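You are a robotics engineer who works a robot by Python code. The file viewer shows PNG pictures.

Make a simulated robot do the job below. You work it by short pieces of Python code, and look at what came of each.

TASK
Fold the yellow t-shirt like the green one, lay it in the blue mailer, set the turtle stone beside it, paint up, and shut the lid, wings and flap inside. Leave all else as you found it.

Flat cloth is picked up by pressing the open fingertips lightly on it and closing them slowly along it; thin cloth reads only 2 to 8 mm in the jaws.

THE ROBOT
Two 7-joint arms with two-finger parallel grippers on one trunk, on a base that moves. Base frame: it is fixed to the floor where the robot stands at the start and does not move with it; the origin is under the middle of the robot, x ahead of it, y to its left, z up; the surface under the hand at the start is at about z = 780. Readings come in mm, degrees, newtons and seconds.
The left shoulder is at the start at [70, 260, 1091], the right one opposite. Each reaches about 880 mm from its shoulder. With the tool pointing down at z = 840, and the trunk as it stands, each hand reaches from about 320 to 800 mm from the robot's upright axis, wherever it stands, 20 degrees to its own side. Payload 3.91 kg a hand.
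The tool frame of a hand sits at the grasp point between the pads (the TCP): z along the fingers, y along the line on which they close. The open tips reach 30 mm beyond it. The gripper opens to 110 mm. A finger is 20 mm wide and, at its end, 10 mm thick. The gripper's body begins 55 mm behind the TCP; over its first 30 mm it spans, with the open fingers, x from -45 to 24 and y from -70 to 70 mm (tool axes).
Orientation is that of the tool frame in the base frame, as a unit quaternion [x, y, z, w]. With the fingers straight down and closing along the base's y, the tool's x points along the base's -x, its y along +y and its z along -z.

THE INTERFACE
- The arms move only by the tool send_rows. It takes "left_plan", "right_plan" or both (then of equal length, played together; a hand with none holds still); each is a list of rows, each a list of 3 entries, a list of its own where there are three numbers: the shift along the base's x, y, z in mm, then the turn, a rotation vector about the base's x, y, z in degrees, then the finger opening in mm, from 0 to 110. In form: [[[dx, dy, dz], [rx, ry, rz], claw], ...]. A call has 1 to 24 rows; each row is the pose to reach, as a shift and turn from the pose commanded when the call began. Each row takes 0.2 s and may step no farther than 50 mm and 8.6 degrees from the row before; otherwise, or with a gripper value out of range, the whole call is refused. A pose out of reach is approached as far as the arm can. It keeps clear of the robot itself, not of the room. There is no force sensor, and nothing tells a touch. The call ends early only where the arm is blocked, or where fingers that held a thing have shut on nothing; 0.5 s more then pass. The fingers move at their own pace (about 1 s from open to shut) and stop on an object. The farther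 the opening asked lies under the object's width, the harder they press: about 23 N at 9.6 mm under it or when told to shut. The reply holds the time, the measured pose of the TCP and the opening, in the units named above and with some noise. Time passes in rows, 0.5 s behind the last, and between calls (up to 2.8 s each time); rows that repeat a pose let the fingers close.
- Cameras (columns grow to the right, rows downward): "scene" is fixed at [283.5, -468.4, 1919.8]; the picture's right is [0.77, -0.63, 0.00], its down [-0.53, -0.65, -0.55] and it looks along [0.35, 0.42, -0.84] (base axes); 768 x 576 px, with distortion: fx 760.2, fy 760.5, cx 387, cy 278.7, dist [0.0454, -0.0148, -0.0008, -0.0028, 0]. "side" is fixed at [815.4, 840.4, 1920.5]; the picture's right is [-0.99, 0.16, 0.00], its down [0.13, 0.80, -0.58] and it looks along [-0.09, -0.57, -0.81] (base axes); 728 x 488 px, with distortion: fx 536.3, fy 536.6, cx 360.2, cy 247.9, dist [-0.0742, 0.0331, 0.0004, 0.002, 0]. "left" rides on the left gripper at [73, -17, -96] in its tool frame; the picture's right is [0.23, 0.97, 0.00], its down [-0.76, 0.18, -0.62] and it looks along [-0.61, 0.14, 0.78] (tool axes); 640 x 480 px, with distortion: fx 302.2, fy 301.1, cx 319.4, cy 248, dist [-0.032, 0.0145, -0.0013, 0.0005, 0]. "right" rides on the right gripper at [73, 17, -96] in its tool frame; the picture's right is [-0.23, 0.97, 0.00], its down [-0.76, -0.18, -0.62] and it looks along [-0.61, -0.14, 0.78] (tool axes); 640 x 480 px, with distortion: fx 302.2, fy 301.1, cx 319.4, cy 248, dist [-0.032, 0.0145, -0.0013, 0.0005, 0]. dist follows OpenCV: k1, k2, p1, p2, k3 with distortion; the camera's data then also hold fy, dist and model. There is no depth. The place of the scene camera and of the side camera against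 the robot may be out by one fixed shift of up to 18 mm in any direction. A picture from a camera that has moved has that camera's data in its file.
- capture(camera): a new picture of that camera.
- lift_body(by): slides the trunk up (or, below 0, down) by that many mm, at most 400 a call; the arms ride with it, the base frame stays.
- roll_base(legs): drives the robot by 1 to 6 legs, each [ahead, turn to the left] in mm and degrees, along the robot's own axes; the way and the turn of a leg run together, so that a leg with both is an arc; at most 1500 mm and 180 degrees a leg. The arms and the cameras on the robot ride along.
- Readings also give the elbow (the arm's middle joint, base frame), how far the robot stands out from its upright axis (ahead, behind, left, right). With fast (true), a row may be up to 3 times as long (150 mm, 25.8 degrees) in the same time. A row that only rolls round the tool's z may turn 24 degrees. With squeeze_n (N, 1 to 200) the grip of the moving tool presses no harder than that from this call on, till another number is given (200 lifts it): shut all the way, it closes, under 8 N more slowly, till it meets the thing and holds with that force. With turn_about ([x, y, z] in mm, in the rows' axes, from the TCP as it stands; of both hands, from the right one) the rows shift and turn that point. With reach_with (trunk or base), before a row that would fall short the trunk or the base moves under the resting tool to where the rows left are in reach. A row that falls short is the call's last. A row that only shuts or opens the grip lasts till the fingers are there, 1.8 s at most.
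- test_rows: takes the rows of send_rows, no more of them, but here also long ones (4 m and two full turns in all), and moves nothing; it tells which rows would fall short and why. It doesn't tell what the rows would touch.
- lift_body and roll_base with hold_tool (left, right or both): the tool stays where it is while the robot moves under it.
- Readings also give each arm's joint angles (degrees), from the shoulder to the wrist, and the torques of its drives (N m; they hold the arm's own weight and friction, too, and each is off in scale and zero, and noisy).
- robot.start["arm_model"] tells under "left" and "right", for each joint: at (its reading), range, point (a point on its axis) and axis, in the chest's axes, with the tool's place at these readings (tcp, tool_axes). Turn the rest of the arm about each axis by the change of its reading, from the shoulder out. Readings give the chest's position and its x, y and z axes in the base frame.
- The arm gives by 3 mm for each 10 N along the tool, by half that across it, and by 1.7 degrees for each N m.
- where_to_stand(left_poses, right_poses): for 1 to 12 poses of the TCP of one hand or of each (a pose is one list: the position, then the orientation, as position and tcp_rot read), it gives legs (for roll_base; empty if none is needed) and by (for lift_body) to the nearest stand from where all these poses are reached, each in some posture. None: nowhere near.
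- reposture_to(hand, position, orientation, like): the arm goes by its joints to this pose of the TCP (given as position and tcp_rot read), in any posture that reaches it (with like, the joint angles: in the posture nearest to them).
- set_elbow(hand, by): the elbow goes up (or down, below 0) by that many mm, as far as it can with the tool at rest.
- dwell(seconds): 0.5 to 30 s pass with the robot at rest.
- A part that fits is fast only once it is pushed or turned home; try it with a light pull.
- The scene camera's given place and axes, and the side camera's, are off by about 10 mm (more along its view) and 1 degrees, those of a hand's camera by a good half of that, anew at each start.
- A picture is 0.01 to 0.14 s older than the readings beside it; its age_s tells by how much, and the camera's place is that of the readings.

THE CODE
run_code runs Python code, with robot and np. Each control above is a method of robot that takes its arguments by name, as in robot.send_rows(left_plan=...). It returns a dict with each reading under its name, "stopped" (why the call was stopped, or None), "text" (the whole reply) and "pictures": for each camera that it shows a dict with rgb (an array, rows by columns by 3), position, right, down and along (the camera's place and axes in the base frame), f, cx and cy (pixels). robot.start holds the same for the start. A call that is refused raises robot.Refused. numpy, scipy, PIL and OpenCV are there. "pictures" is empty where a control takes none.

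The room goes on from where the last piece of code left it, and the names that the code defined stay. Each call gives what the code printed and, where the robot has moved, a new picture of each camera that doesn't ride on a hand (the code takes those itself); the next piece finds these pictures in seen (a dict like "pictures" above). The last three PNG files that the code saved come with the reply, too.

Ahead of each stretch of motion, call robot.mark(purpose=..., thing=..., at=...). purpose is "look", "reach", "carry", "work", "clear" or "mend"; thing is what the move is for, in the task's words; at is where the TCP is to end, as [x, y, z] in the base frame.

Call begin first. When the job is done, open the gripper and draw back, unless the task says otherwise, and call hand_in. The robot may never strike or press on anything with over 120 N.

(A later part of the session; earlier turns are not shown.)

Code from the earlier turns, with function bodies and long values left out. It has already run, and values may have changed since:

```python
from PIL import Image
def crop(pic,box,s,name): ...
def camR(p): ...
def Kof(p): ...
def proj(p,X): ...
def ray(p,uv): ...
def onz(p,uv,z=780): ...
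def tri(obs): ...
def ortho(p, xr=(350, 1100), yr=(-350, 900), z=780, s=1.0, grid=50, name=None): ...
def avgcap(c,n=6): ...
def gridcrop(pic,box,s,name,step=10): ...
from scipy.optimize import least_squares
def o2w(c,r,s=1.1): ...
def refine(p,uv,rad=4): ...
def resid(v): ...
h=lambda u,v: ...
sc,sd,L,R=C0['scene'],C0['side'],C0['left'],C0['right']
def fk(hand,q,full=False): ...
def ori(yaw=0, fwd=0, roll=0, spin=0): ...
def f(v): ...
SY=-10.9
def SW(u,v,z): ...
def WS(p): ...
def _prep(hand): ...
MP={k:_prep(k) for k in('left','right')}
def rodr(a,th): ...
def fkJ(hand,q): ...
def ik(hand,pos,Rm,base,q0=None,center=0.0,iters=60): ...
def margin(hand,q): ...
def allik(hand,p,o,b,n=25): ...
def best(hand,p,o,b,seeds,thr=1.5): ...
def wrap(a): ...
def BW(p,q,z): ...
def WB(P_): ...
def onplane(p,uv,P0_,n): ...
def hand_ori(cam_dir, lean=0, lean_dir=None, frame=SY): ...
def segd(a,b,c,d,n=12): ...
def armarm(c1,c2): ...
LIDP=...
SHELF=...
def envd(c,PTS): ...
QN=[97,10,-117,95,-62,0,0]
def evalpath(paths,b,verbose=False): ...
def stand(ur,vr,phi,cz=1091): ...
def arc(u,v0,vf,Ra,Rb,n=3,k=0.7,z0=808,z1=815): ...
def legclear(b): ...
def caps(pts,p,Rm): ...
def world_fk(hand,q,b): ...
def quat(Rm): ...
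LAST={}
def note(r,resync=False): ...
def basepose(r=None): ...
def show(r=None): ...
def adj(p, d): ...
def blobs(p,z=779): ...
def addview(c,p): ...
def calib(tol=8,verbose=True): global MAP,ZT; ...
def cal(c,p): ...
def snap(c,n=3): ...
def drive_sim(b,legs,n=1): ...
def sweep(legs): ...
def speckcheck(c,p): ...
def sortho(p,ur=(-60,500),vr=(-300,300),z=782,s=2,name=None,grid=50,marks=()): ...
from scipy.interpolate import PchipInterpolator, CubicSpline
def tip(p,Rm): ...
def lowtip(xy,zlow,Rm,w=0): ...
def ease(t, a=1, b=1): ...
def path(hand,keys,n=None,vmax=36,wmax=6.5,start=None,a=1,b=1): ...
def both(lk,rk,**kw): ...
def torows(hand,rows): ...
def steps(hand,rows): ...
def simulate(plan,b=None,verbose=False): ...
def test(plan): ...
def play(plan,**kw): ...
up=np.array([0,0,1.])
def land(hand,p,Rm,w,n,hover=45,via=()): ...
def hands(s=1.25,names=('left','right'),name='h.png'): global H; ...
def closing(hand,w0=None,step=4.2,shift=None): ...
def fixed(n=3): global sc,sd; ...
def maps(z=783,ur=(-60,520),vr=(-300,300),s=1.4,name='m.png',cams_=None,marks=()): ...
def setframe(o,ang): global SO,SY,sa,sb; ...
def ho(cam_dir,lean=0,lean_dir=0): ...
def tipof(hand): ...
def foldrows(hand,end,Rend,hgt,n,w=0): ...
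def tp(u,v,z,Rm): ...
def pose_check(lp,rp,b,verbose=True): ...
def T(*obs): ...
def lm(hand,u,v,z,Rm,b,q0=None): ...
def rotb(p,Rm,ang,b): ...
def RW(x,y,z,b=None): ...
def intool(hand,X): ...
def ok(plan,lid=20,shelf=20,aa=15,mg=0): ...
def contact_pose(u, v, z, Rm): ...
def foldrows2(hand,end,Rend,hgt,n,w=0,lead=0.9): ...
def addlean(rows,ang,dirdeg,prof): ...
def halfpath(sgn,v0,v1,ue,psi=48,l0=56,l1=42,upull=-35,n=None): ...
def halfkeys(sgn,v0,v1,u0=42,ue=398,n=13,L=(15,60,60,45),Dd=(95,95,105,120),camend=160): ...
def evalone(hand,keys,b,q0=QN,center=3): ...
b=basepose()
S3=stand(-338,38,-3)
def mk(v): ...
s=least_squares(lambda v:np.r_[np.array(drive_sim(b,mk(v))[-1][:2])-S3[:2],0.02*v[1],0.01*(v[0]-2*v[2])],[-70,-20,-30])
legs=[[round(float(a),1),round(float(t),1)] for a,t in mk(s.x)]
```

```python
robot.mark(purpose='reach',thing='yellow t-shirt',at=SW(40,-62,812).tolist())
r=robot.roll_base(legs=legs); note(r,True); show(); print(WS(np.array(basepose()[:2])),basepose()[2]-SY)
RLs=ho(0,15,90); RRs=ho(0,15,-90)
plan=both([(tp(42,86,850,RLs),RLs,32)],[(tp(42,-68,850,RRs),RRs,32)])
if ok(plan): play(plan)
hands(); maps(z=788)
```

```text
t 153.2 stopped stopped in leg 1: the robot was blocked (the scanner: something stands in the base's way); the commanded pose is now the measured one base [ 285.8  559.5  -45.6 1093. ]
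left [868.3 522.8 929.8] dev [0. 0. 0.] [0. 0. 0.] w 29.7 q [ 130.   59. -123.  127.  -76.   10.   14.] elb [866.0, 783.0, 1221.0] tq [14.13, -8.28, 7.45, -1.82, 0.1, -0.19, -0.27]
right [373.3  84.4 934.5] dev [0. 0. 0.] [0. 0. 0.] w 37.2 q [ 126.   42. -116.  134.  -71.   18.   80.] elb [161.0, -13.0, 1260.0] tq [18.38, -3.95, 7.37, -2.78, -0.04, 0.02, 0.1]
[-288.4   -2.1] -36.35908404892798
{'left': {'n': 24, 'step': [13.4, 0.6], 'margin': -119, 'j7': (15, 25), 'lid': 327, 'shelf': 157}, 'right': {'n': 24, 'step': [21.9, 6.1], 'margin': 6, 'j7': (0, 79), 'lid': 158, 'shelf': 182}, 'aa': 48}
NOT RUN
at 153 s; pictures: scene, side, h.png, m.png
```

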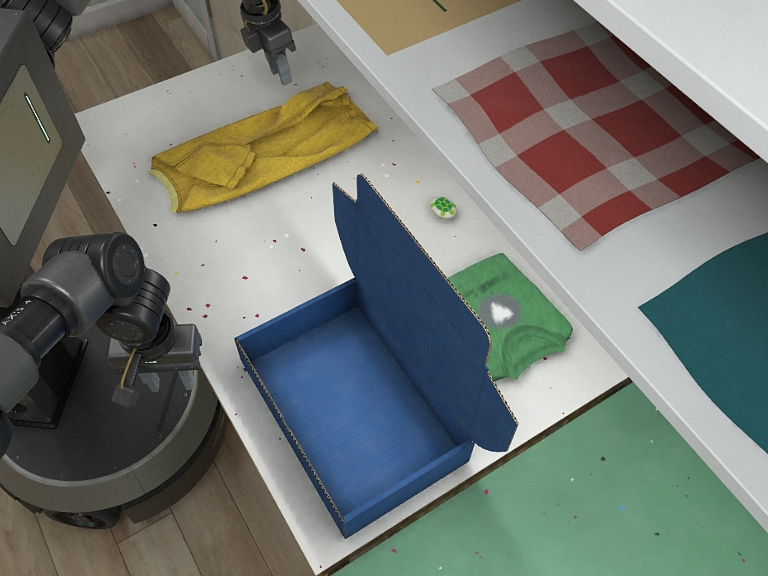

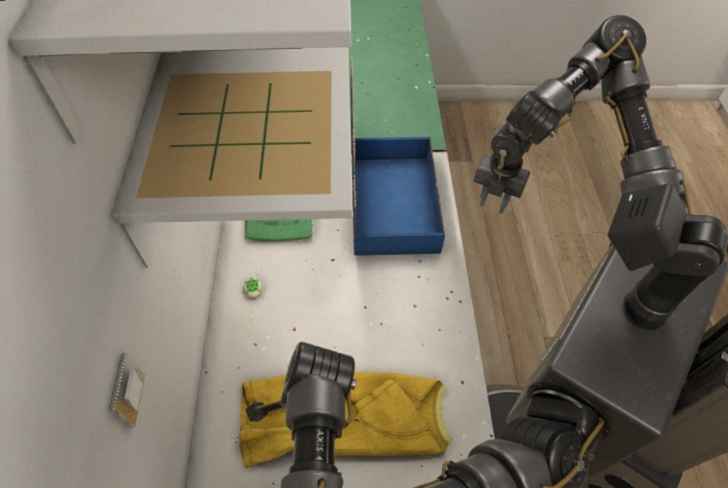

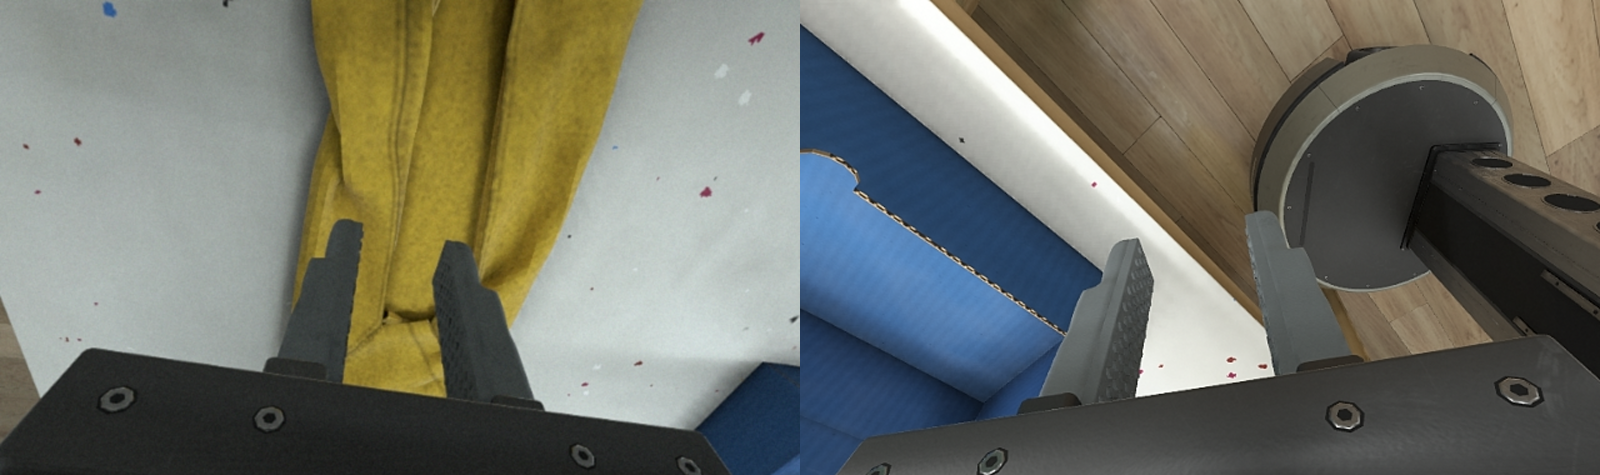

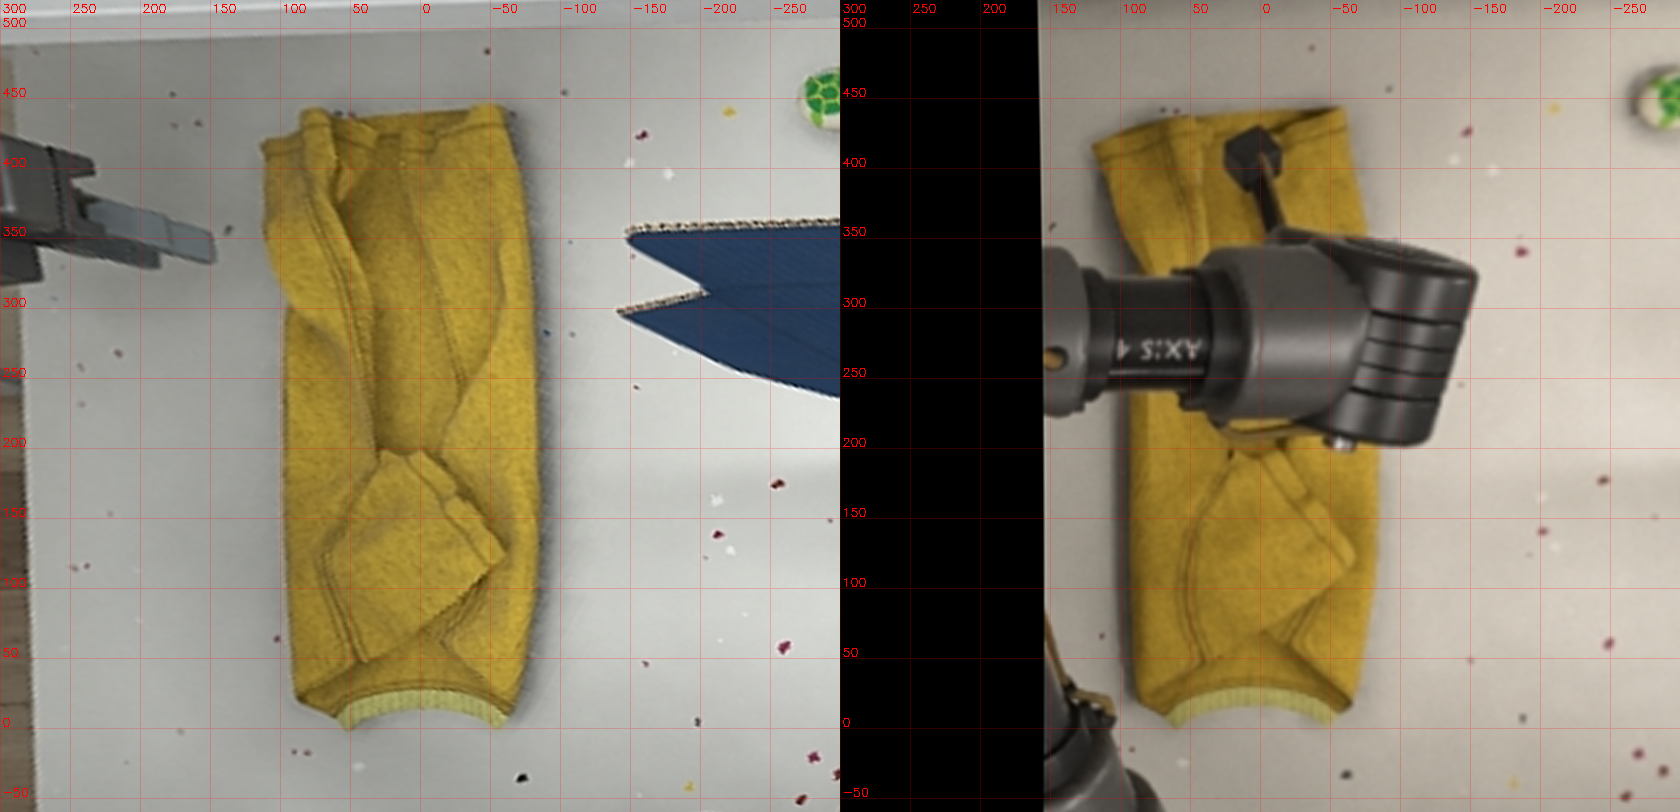

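```python
b=basepose(); legs=[[-25,10],[-42,round(-12.2-b[2]-10,1)]]
e=drive_sim(b,legs)[-1]; print(WS(np.array(e[:2])),sweep(legs))
r=robot.roll_base(legs=legs); note(r,True); show(); print(WS(np.array(basepose()[:2])),basepose()[2]-SY)
if not r['stopped']:
    plan=both([(tp(42,86,850,RLs),RLs,32)],[(tp(42,-68,850,RRs),RRs,32)])
    if ok(plan): play(plan)
hands(); maps(z=788)
```

```text
[-350.1   21.5] [111. 159.  33.]
t 155.6 stopped None base [ 228.9  591.9  -11.7 1093. ]
left [733.1 886.5 929.6] dev [0. 0. 0.] [0. 0. 0.] w 29.7 q [ 130.   59. -123.  127.  -76.   10.   14.] elb [586.0, 1102.0, 1221.0] tq [13.63, -8.19, 7.46, -2.02, 0.08, -0.23, -0.23]
right [566.3 246.6 934. ] dev [0. 0. 0.] [0. 0. 0.] w 37.2 q [ 126.   42. -116.  134.  -71.   18.   80.] elb [445.0, 47.9, 1259.0] tq [19.53, -3.48, 7.76, -2.57, 0.05, 0.07, 0.07]
[-349.7   20.8] -2.464992768983617
{'left': {'n': 18, 'step': [21.4, 2.7], 'margin': 7, 'j7': (14, 23), 'lid': 409, 'shelf': 296}, 'right': {'n': 18, 'step': [13.7, 5.8], 'margin': 8, 'j7': (15, 78), 'lid': 98, 'shelf': 108}, 'aa': 48}
t 159.7 stopped None base [ 229.   593.   -11.7 1093.3]
left [626.9 602.  879. ] dev [-0.4  0.7  0. ] [-0.  -0.2 -0.1] w 32.7 q [ 112.   22. -110.  133.  -54.    2.   22.] elb [705.0, 880.0, 1219.0] tq [19.19, -0.21, 7.35, -0.66, 0.51, -0.22, -0.25]
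right [600.  434.9 879.4] dev [-0.2  1.   0.4] [ 0.2 -0.1  0.1] w 34.2 q [ 110.   22. -107.  129.  -56.    4.   15.] elb [558.0, 143.0, 1207.0] tq [21.99, 0.47, 7.85, -1.19, 0.56, -0.05, 0.15]
at 160 s; pictures: scene, side, h.png, m.png
```

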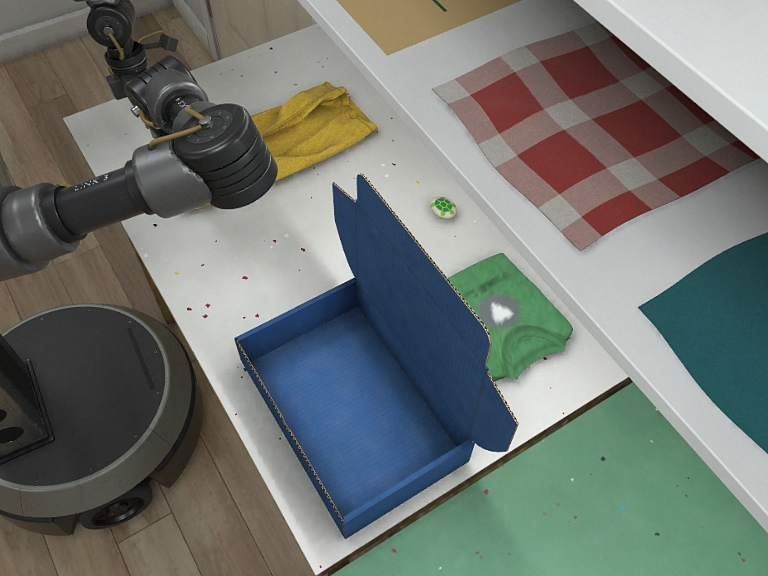

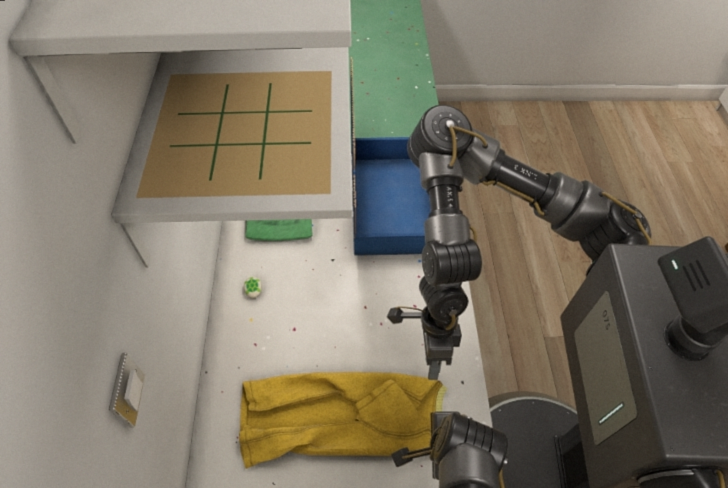

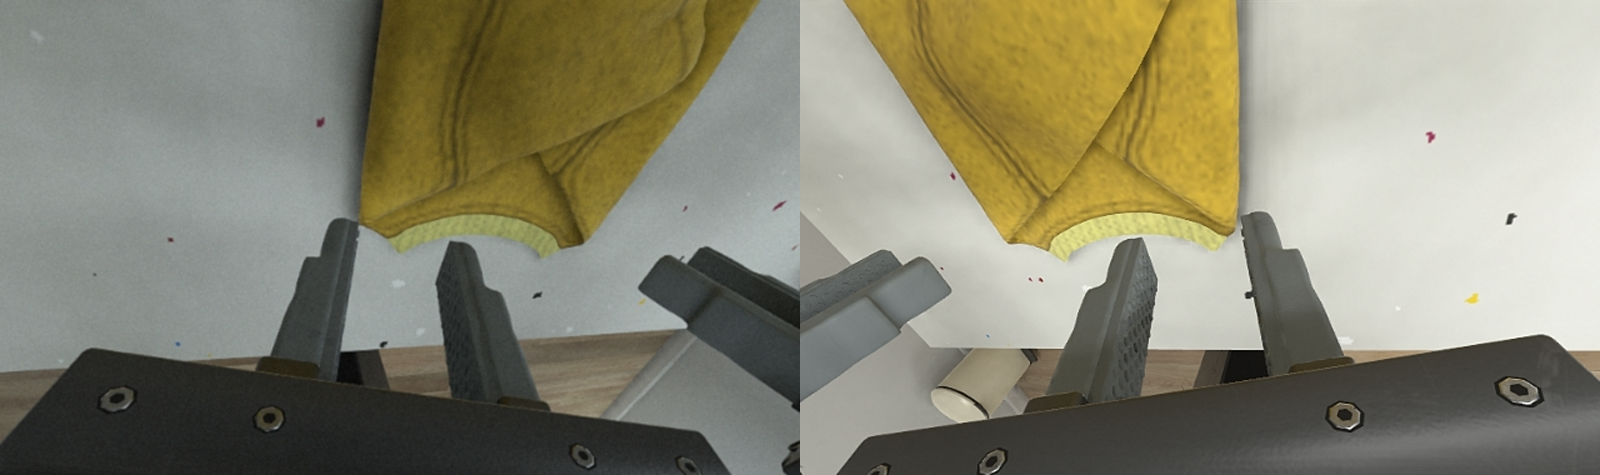

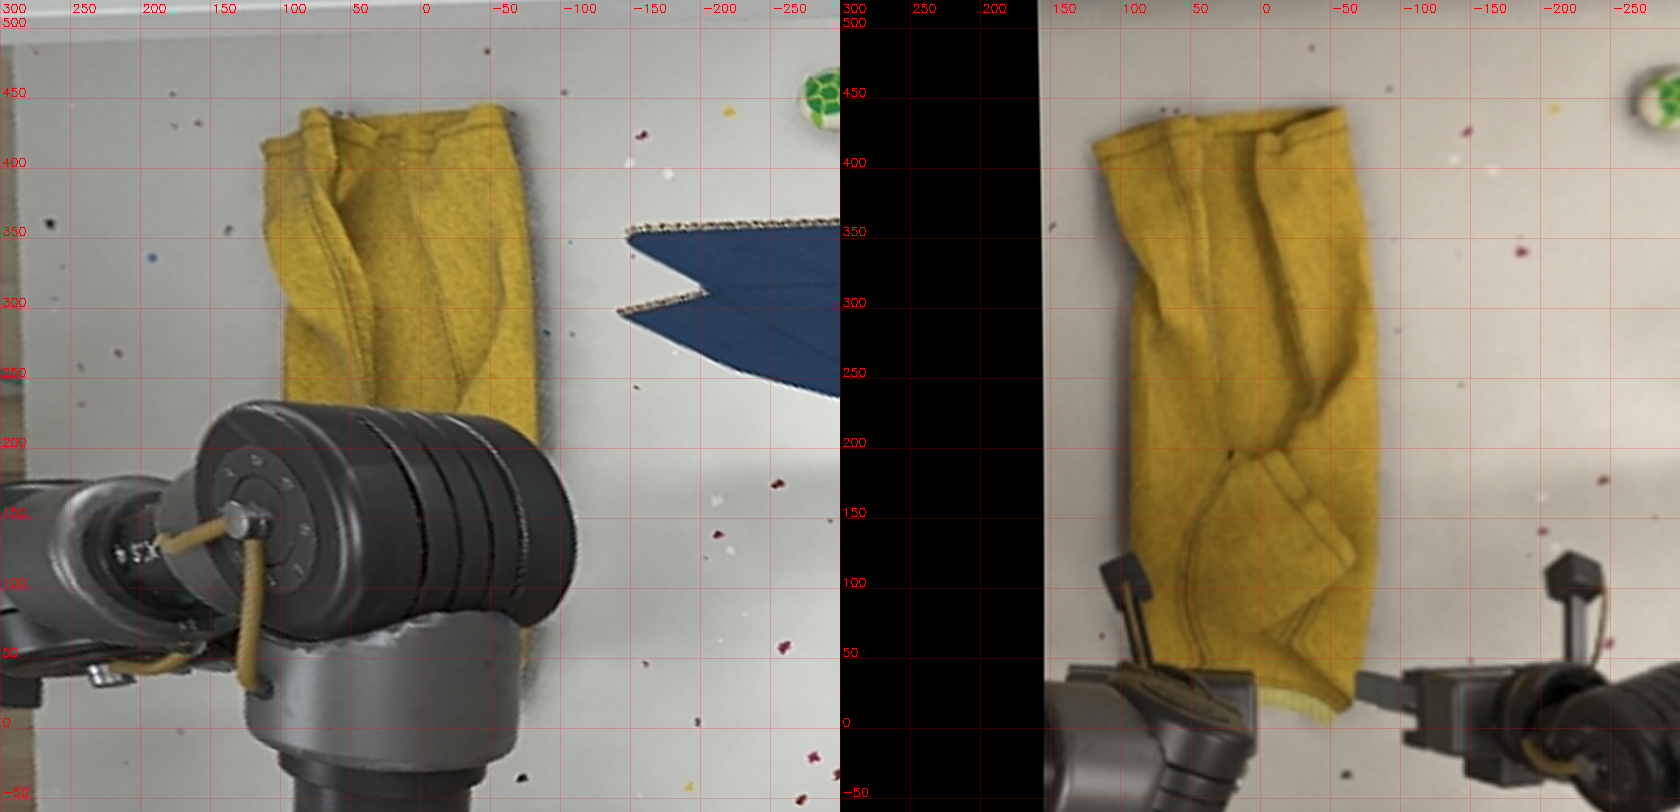

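```python
HL,HR=H['left'],H['right']
print('L corner',T((HL,(288,178)),(HR,(165.5,193))))
print('R corner',T((HL,(467,194)),(HR,(349,183))))
print('L seam',T((HL,(368,146)),(HR,(195,158))))
print('cross',T((HL,(428,122)),(HR,(236,115))))
Image.fromarray(np.hstack([sortho(p,(-10,130),(-110,130),788,3.4,grid=20) for p in (HL,HR)])).save('a.png')
```

```text
L corner (array([ 20.9,  87.6, 789.4]), array([0.6, 0.6]))
R corner (array([ 18.1, -67.4, 790.9]), array([0.6, 0.6]))
L seam (array([ 48.7,  38.9, 792.6]), array([0.6, 0.6]))
cross (array([ 69.2,  -2.2, 787.3]), array([0.4, 0.4]))
at 160 s; pictures: a.png
```

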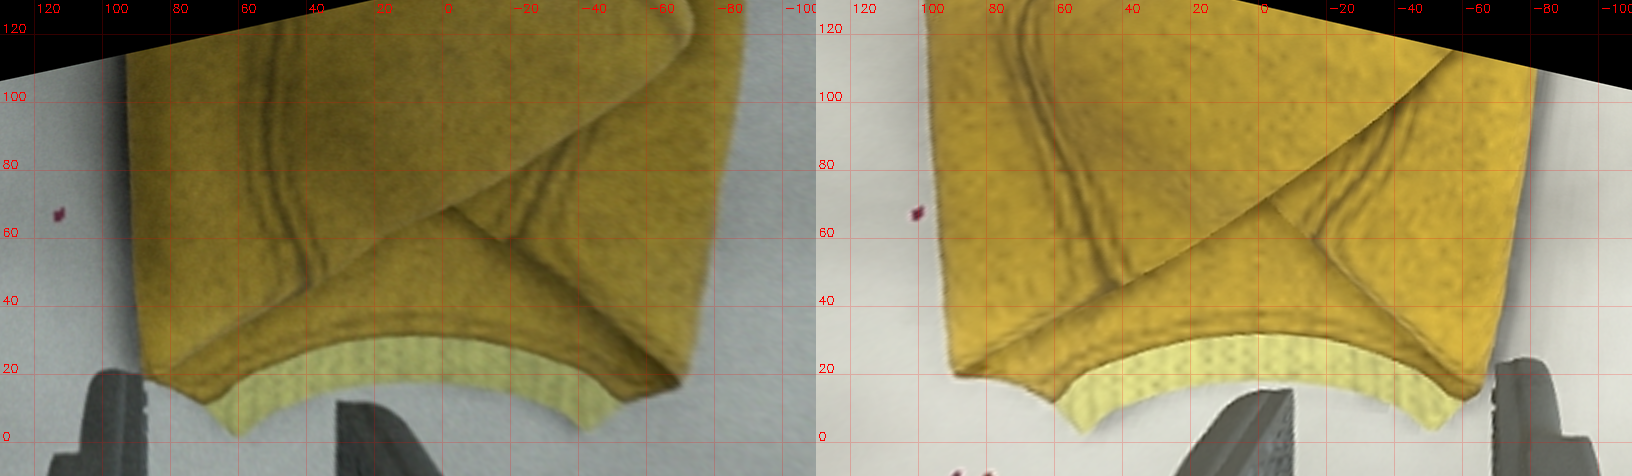

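```python
def edgepose(u,v,lean,sgn,w,zl=780.3):
    Rm=ho(0,lean,sgn*90); return (tp(u,v,zl+(w/2+10)*np.sin(np.radians(lean)),Rm),Rm,w)
eL=edgepose(42,83,12,1,27); eR=edgepose(42,-65,12,-1,27)
def down_to(hand,e,n=6): return path(hand,[(e[0]+up*25,e[1],e[2]),(e[0]+up*7,e[1],e[2])],n,b=0.6)+[(e[0]+up*2.5,e[1],e[2]),e]
plan=dict(left=down_to('left',eL),right=down_to('right',eR))
if ok(plan):
    robot.mark(purpose='reach',thing='yellow t-shirt',at=eR[0].tolist()); play(plan); hands()
```

```text
{'left': {'n': 8, 'step': [11.5, 0.9], 'margin': 12, 'j7': (19, 21), 'lid': 401, 'shelf': 295}, 'right': {'n': 8, 'step': [11.5, 0.9], 'margin': 14, 'j7': (13, 15), 'lid': 75, 'shelf': 107}, 'aa': 29}
t 161.7 stopped None base [ 228.8  592.8  -11.7 1093.1]
left [627.  597.3 814.7] dev [0.5 0.5 0.2] [ 0.  -0.1 -0.1] w 26.7 q [ 104.   18. -114.  129.  -55.   -6.   19.] elb [721.0, 848.0, 1170.0] tq [20.21, 0.13, 7.24, 0.52, 0.37, -0.12, -0.25]
right [600.9 439.5 814.8] dev [0.  1.1 0.3] [-0.1 -0.2  0.1] w 28.4 q [ 103.   17. -112.  126.  -57.   -4.   13.] elb [584.0, 168.0, 1164.0] tq [22.6, 0.94, 8.17, -0.64, 0.58, -0.08, 0.09]
at 162 s; pictures: scene, side, h.png
```

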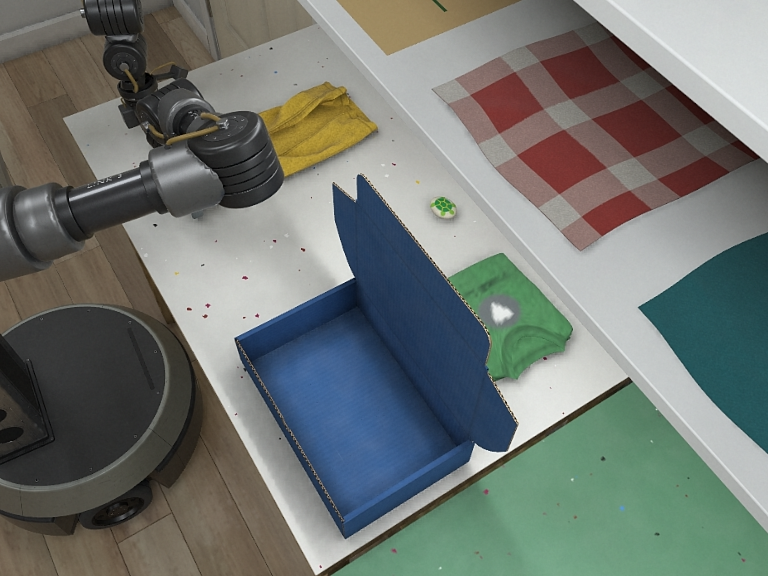

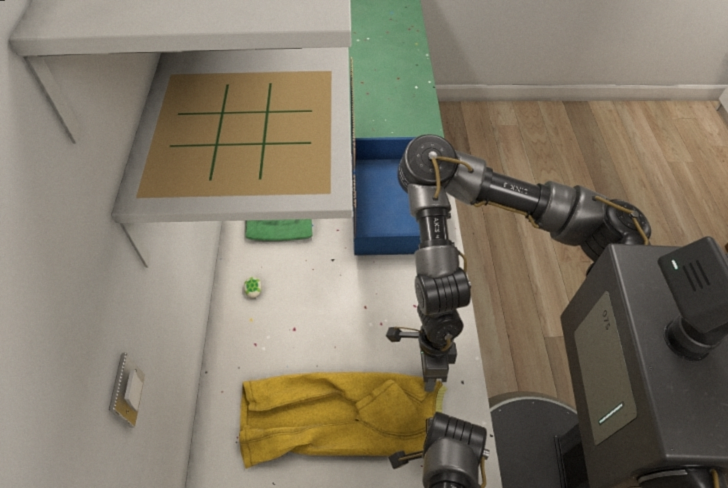

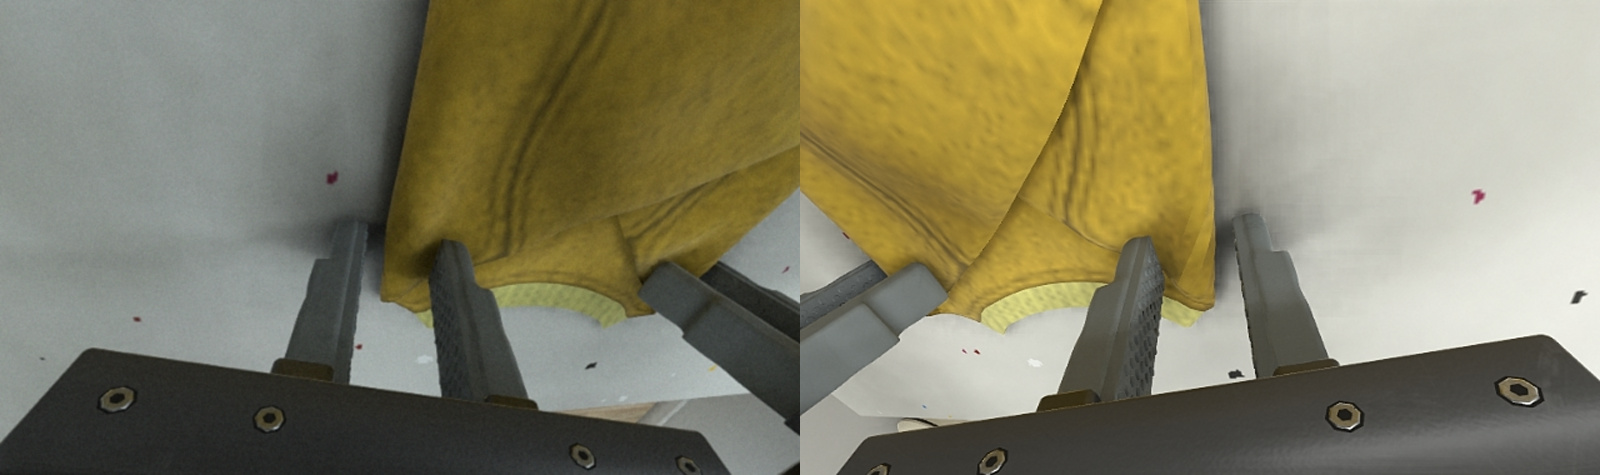

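```python
maps(783,name='m.png'); 
Image.fromarray(sc['rgb']).save('sc.png'); Image.fromarray(sd['rgb']).save('sd.png')
show()
```

```text
t 161.7 stopped None base [ 228.8  592.8  -11.7 1093.1]
left [627.  597.3 814.7] dev [0.5 0.5 0.2] [ 0.  -0.1 -0.1] w 26.7 q [ 104.   18. -114.  129.  -55.   -6.   19.] elb [721.0, 848.0, 1170.0] tq [20.21, 0.13, 7.24, 0.52, 0.37, -0.12, -0.25]
right [600.9 439.5 814.8] dev [0.  1.1 0.3] [-0.1 -0.2  0.1] w 28.4 q [ 103.   17. -112.  126.  -57.   -4.   13.] elb [584.0, 168.0, 1164.0] tq [22.6, 0.94, 8.17, -0.64, 0.58, -0.08, 0.09]
at 162 s; pictures: m.png, sc.png, sd.png
```

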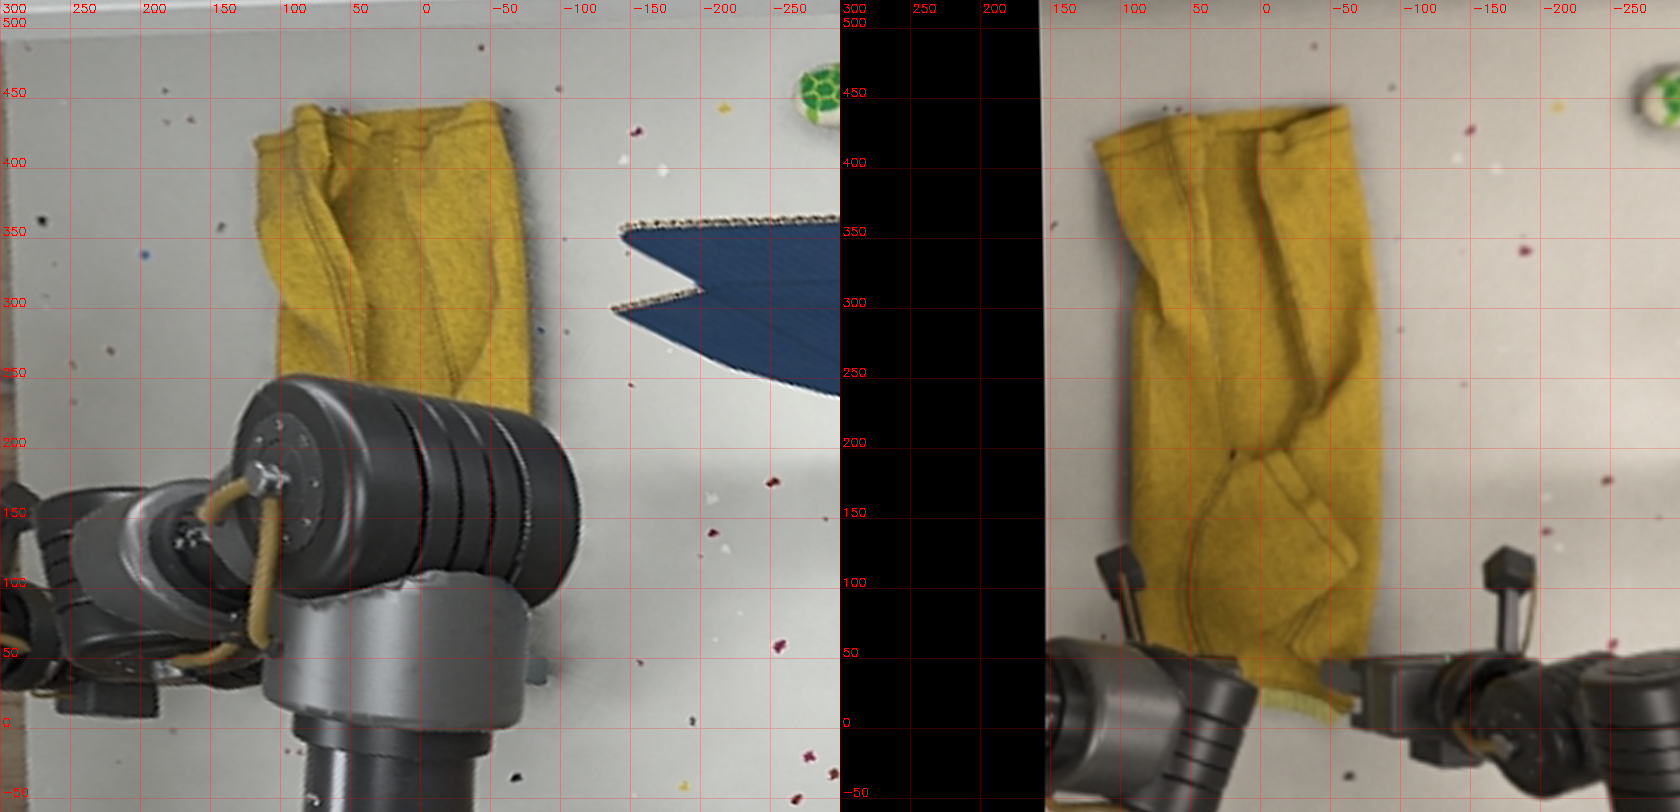

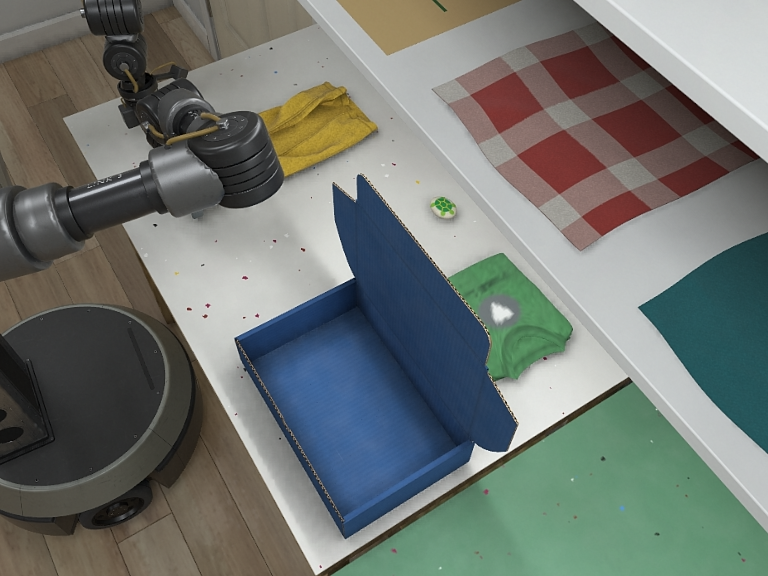

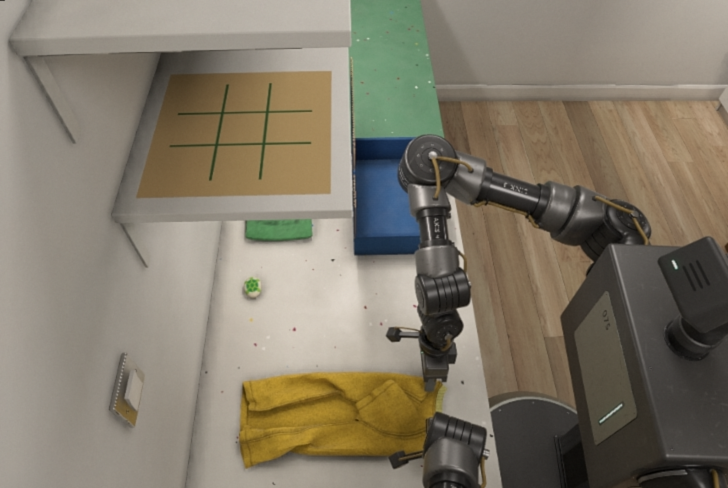

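```python
hands()
def closeedge(v0,sgn,dv=7,l0=12,l1=20,w0=27,n=7):
    rows=[]
    for k in range(1,n+1):
        s=k/n; rows.append(edgepose(42,v0-sgn*dv*s,l0+(l1-l0)*s,sgn,w0*(1-s)))
    return rows+[rows[-1]]
pl=dict(left=closeedge(83,1),right=closeedge(-65,-1))
print(simulate(pl))
print(MP['left'][5],MP['right'][5])
```

```text
{'left': {'n': 8, 'step': [0.8, 1.1], 'margin': 13, 'j7': (13, 18), 'lid': 403, 'shelf': 312}, 'right': {'n': 8, 'step': [0.8, 1.1], 'margin': 17, 'j7': (7, 12), 'lid': 71, 'shelf': 121}, 'aa': 32}
[[  -66.   170.]
 [  -23.   147.]
 [ -147.   147.]
 [    2.   144.]
 [  -84.    84.]
 [ -115.   115.]
 [-3600.  3600.]] [[  -66.   170.]
 [  -23.   147.]
 [ -147.   147.]
 [    2.   144.]
 [  -84.    84.]
 [ -115.   115.]
 [-3600.  3600.]]
at 162 s; pictures: h.png
```

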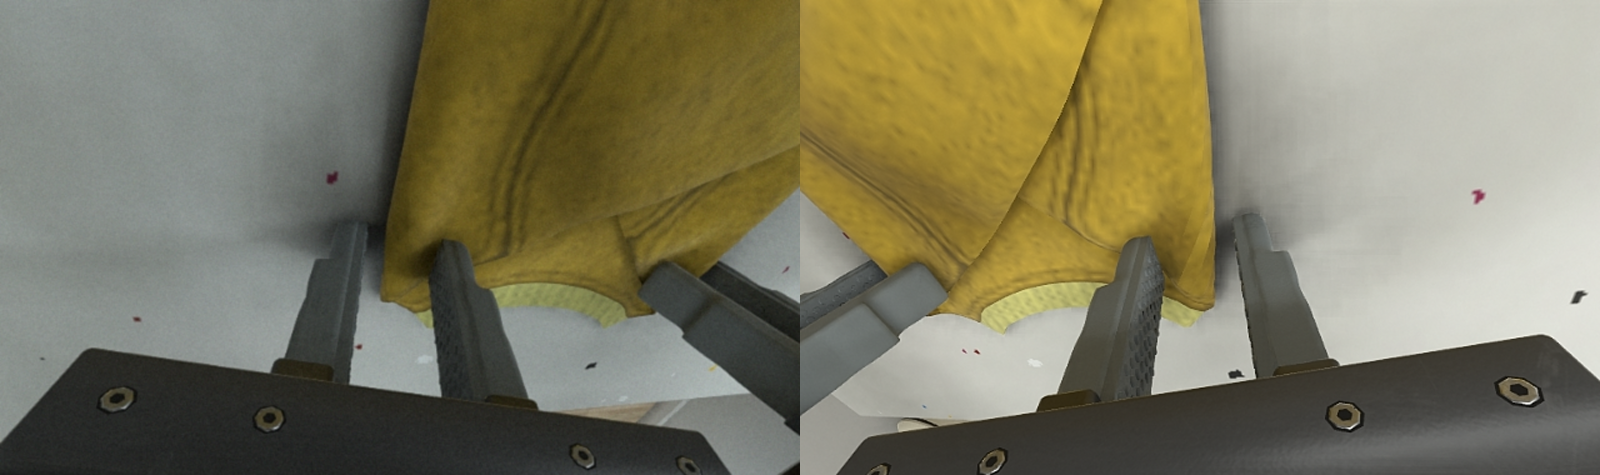

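```python
def halfrows(sgn,v0,v1,ss,u0=42,ue=410,z0=783.7,ze=830,hh=150,L=(20,60,62,58),Dd=(90,95,95,95),camend=160,S=(0,0.3,0.5,1),vin=6):
    Lf=PchipInterpolator(S,L); Df=PchipInterpolator(S,Dd); rows=[]
    for s in ss:
        th=np.pi*s; u=(u0+ue)/2-(ue-u0)/2*np.cos(th); z=z0+(ze-z0)*s*s+hh*np.sin(th); v=v0+(v1-v0)*ease(s)-sgn*vin*np.sin(th)*0
        cam=camend*np.interp(s,[0,0.12,0.3,0.5,1],[0,0.06,0.24,0.5,1])
        Rm=ho(sgn*cam,float(Lf(s)),sgn*float(Df(s))); rows.append((tp(u,v,z,Rm),Rm,0))
    return rows
ss=np.arange(1,31)/30
hl=halfrows(1,76,96,ss); hr=halfrows(-1,-58,-40,ss,L=(20,54,50,42),Dd=(90,95,105,118))
pl2=dict(left=pl['left']+hl,right=pl['right']+hr)
print(simulate(pl2))
b=basepose()
for hd,rows in (('left',hl),('right',hr)):
    ms,ld,sh,el=evalone(hd,rows[1::2],b,q0=np.array(LAST[hd+'_joint angles'])); print(hd,ms,ld,sh)
```

```text
{'left': {'n': 38, 'step': [19.4, 7.3], 'margin': 6, 'j7': (6, 120), 'lid': 403, 'shelf': 312}, 'right': {'n': 38, 'step': [18.9, 6.8], 'margin': 14, 'j7': (3, 103), 'lid': 44, 'shelf': 96}, 'aa': 32}
left [10, 10, 12, 16, 22, 29, 37, 47, 45, 42, 39, 34, 19, 8, 5] [432, 444, 436, 428, 422, 420, 420, 424, 431, 440, 451, 462, 472, 481, 488] [384, 400, 387, 373, 360, 355, 358, 366, 371, 370, 373, 380, 391, 404, 415]
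right [14, 15, 17, 21, 26, 31, 37, 37, 35, 34, 33, 32, 32, 29, 24] [101, 114, 96, 82, 70, 66, 67, 69, 64, 56, 49, 45, 45, 49, 53] [192, 217, 213, 198, 172, 144, 120, 102, 96, 101, 109, 123, 140, 160, 182]
at 162 s; pictures: none, as the robot has not moved
```

```python
robot.mark(purpose='work',thing='yellow t-shirt',at=[float(x) for x in pl['left'][-1][0]])
if ok(pl): play(pl)
hands()
```

```text
{'left': {'n': 8, 'step': [0.8, 1.1], 'margin': 13, 'j7': (13, 18), 'lid': 403, 'shelf': 312}, 'right': {'n': 8, 'step': [0.8, 1.1], 'margin': 17, 'j7': (7, 12), 'lid': 71, 'shelf': 121}, 'aa': 32}
t 163.8 stopped None base [ 228.4  592.6  -11.7 1093.1]
left [625.7 594.6 812.7] dev [-0.4  0.7  0.8] [-0.1 -0.2 -0.1] w 4.0 q [ 100.   24. -113.  130.  -50.  -10.   13.] elb [722.0, 888.0, 1146.0] tq [18.78, -0.06, 7.04, 0.98, 0.45, 0.06, -0.23]
right [601.3 441.5 813.8] dev [-0.1  0.2  1.9] [ 0.1 -0.  -0. ] w 3.6 q [  99.   23. -111.  127.  -51.   -6.    8.] elb [568.0, 131.0, 1141.0] tq [21.53, 0.64, 8.04, 0.29, 0.63, 0.02, 0.02]
at 164 s; pictures: scene, side, h.png
```

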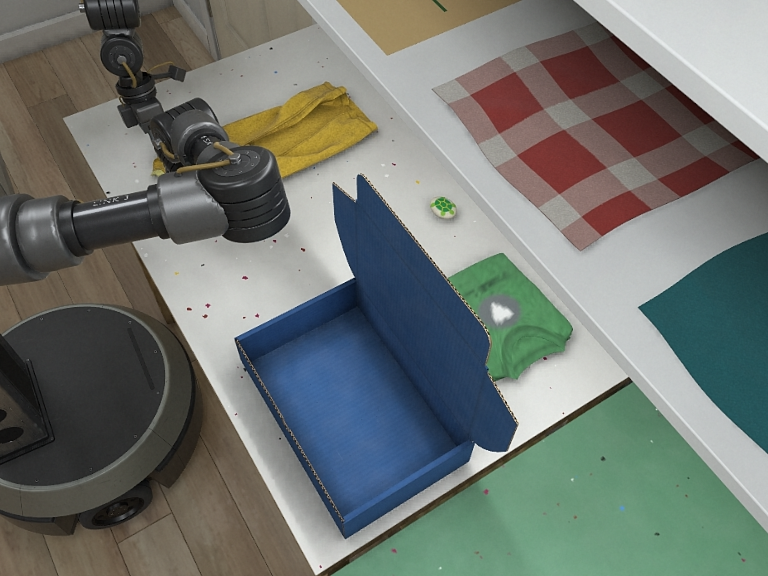

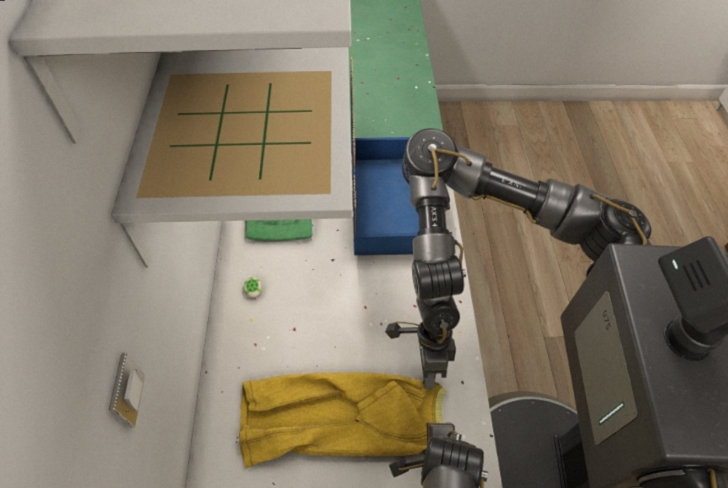

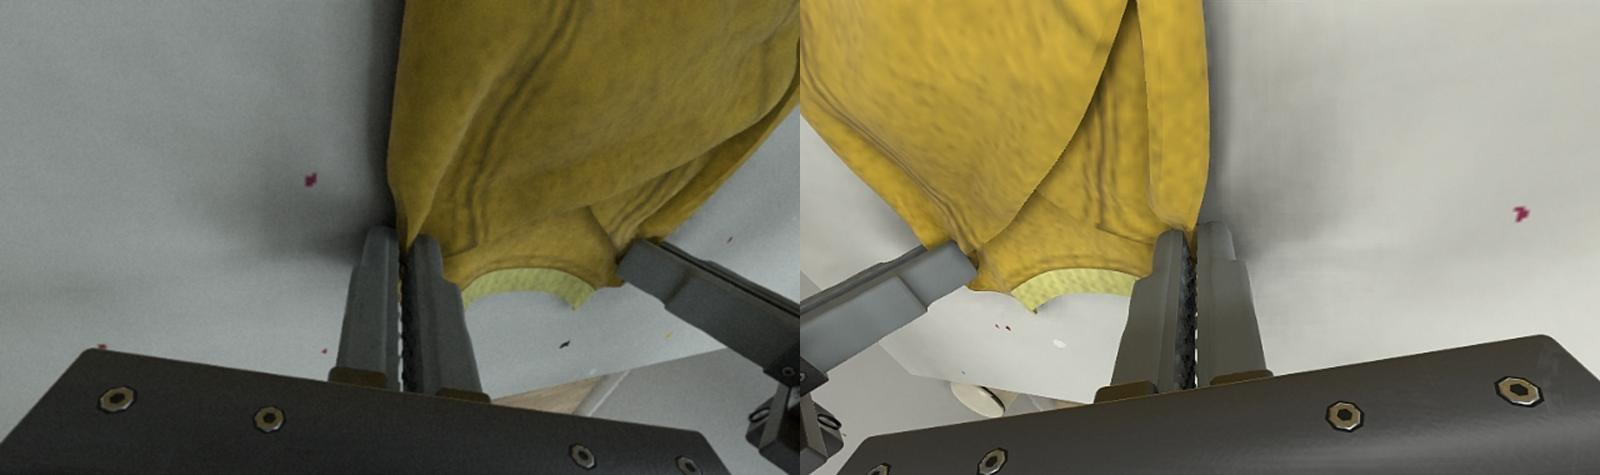

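```python
ss=np.arange(1,29)/28
hl=halfrows(1,76,94,ss,ue=405,L=(20,58,60,55)); hr=halfrows(-1,-58,-42,ss,ue=416,L=(20,54,50,43),Dd=(90,95,105,118))
print(simulate(dict(left=hl,right=hr)))
p1=dict(left=hl[:23],right=hr[:23])
robot.mark(purpose='work',thing='yellow t-shirt',at=[float(x) for x in hl[-1][0]])
if ok(p1): play(p1)
hands(); maps(790,ur=(100,520),vr=(-200,250),s=1.8)
```

```text
{'left': {'n': 28, 'step': [20.5, 7.4], 'margin': 8, 'j7': (7, 115), 'lid': 418, 'shelf': 351}, 'right': {'n': 28, 'step': [20.6, 7.3], 'margin': 14, 'j7': (3, 102), 'lid': 44, 'shelf': 97}, 'aa': 75}
{'left': {'n': 23, 'step': [20.5, 7.4], 'margin': 10, 'j7': (7, 85), 'lid': 418, 'shelf': 351}, 'right': {'n': 23, 'step': [20.6, 7.3], 'margin': 14, 'j7': (3, 85), 'lid': 44, 'shelf': 97}, 'aa': 75}
t 168.9 stopped None base [ 228.7  592.7  -11.7 1093.4]
left [959.5 572.6 910.3] dev [-0.3  0.7 -0.2] [ 0.2 -0.1 -0.2] w 3.9 q [ 89.  24. -96.  51. -40.  47.  92.] elb [726.0, 885.0, 1086.0] tq [28.09, 0.52, 7.66, 0.07, 1.2, 0.38, -0.31]
right [933.7 394.2 915.7] dev [-0.6  1.1 -0.2] [-0.2 -0.   0. ] w 3.2 q [ 92.  16. -93.  57. -47.  21.  89.] elb [593.0, 174.0, 1108.0] tq [32.23, 0.64, 10.08, -0.44, 1.87, 0.07, 0.18]
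at 169 s; pictures: scene, side, h.png, m.png
```

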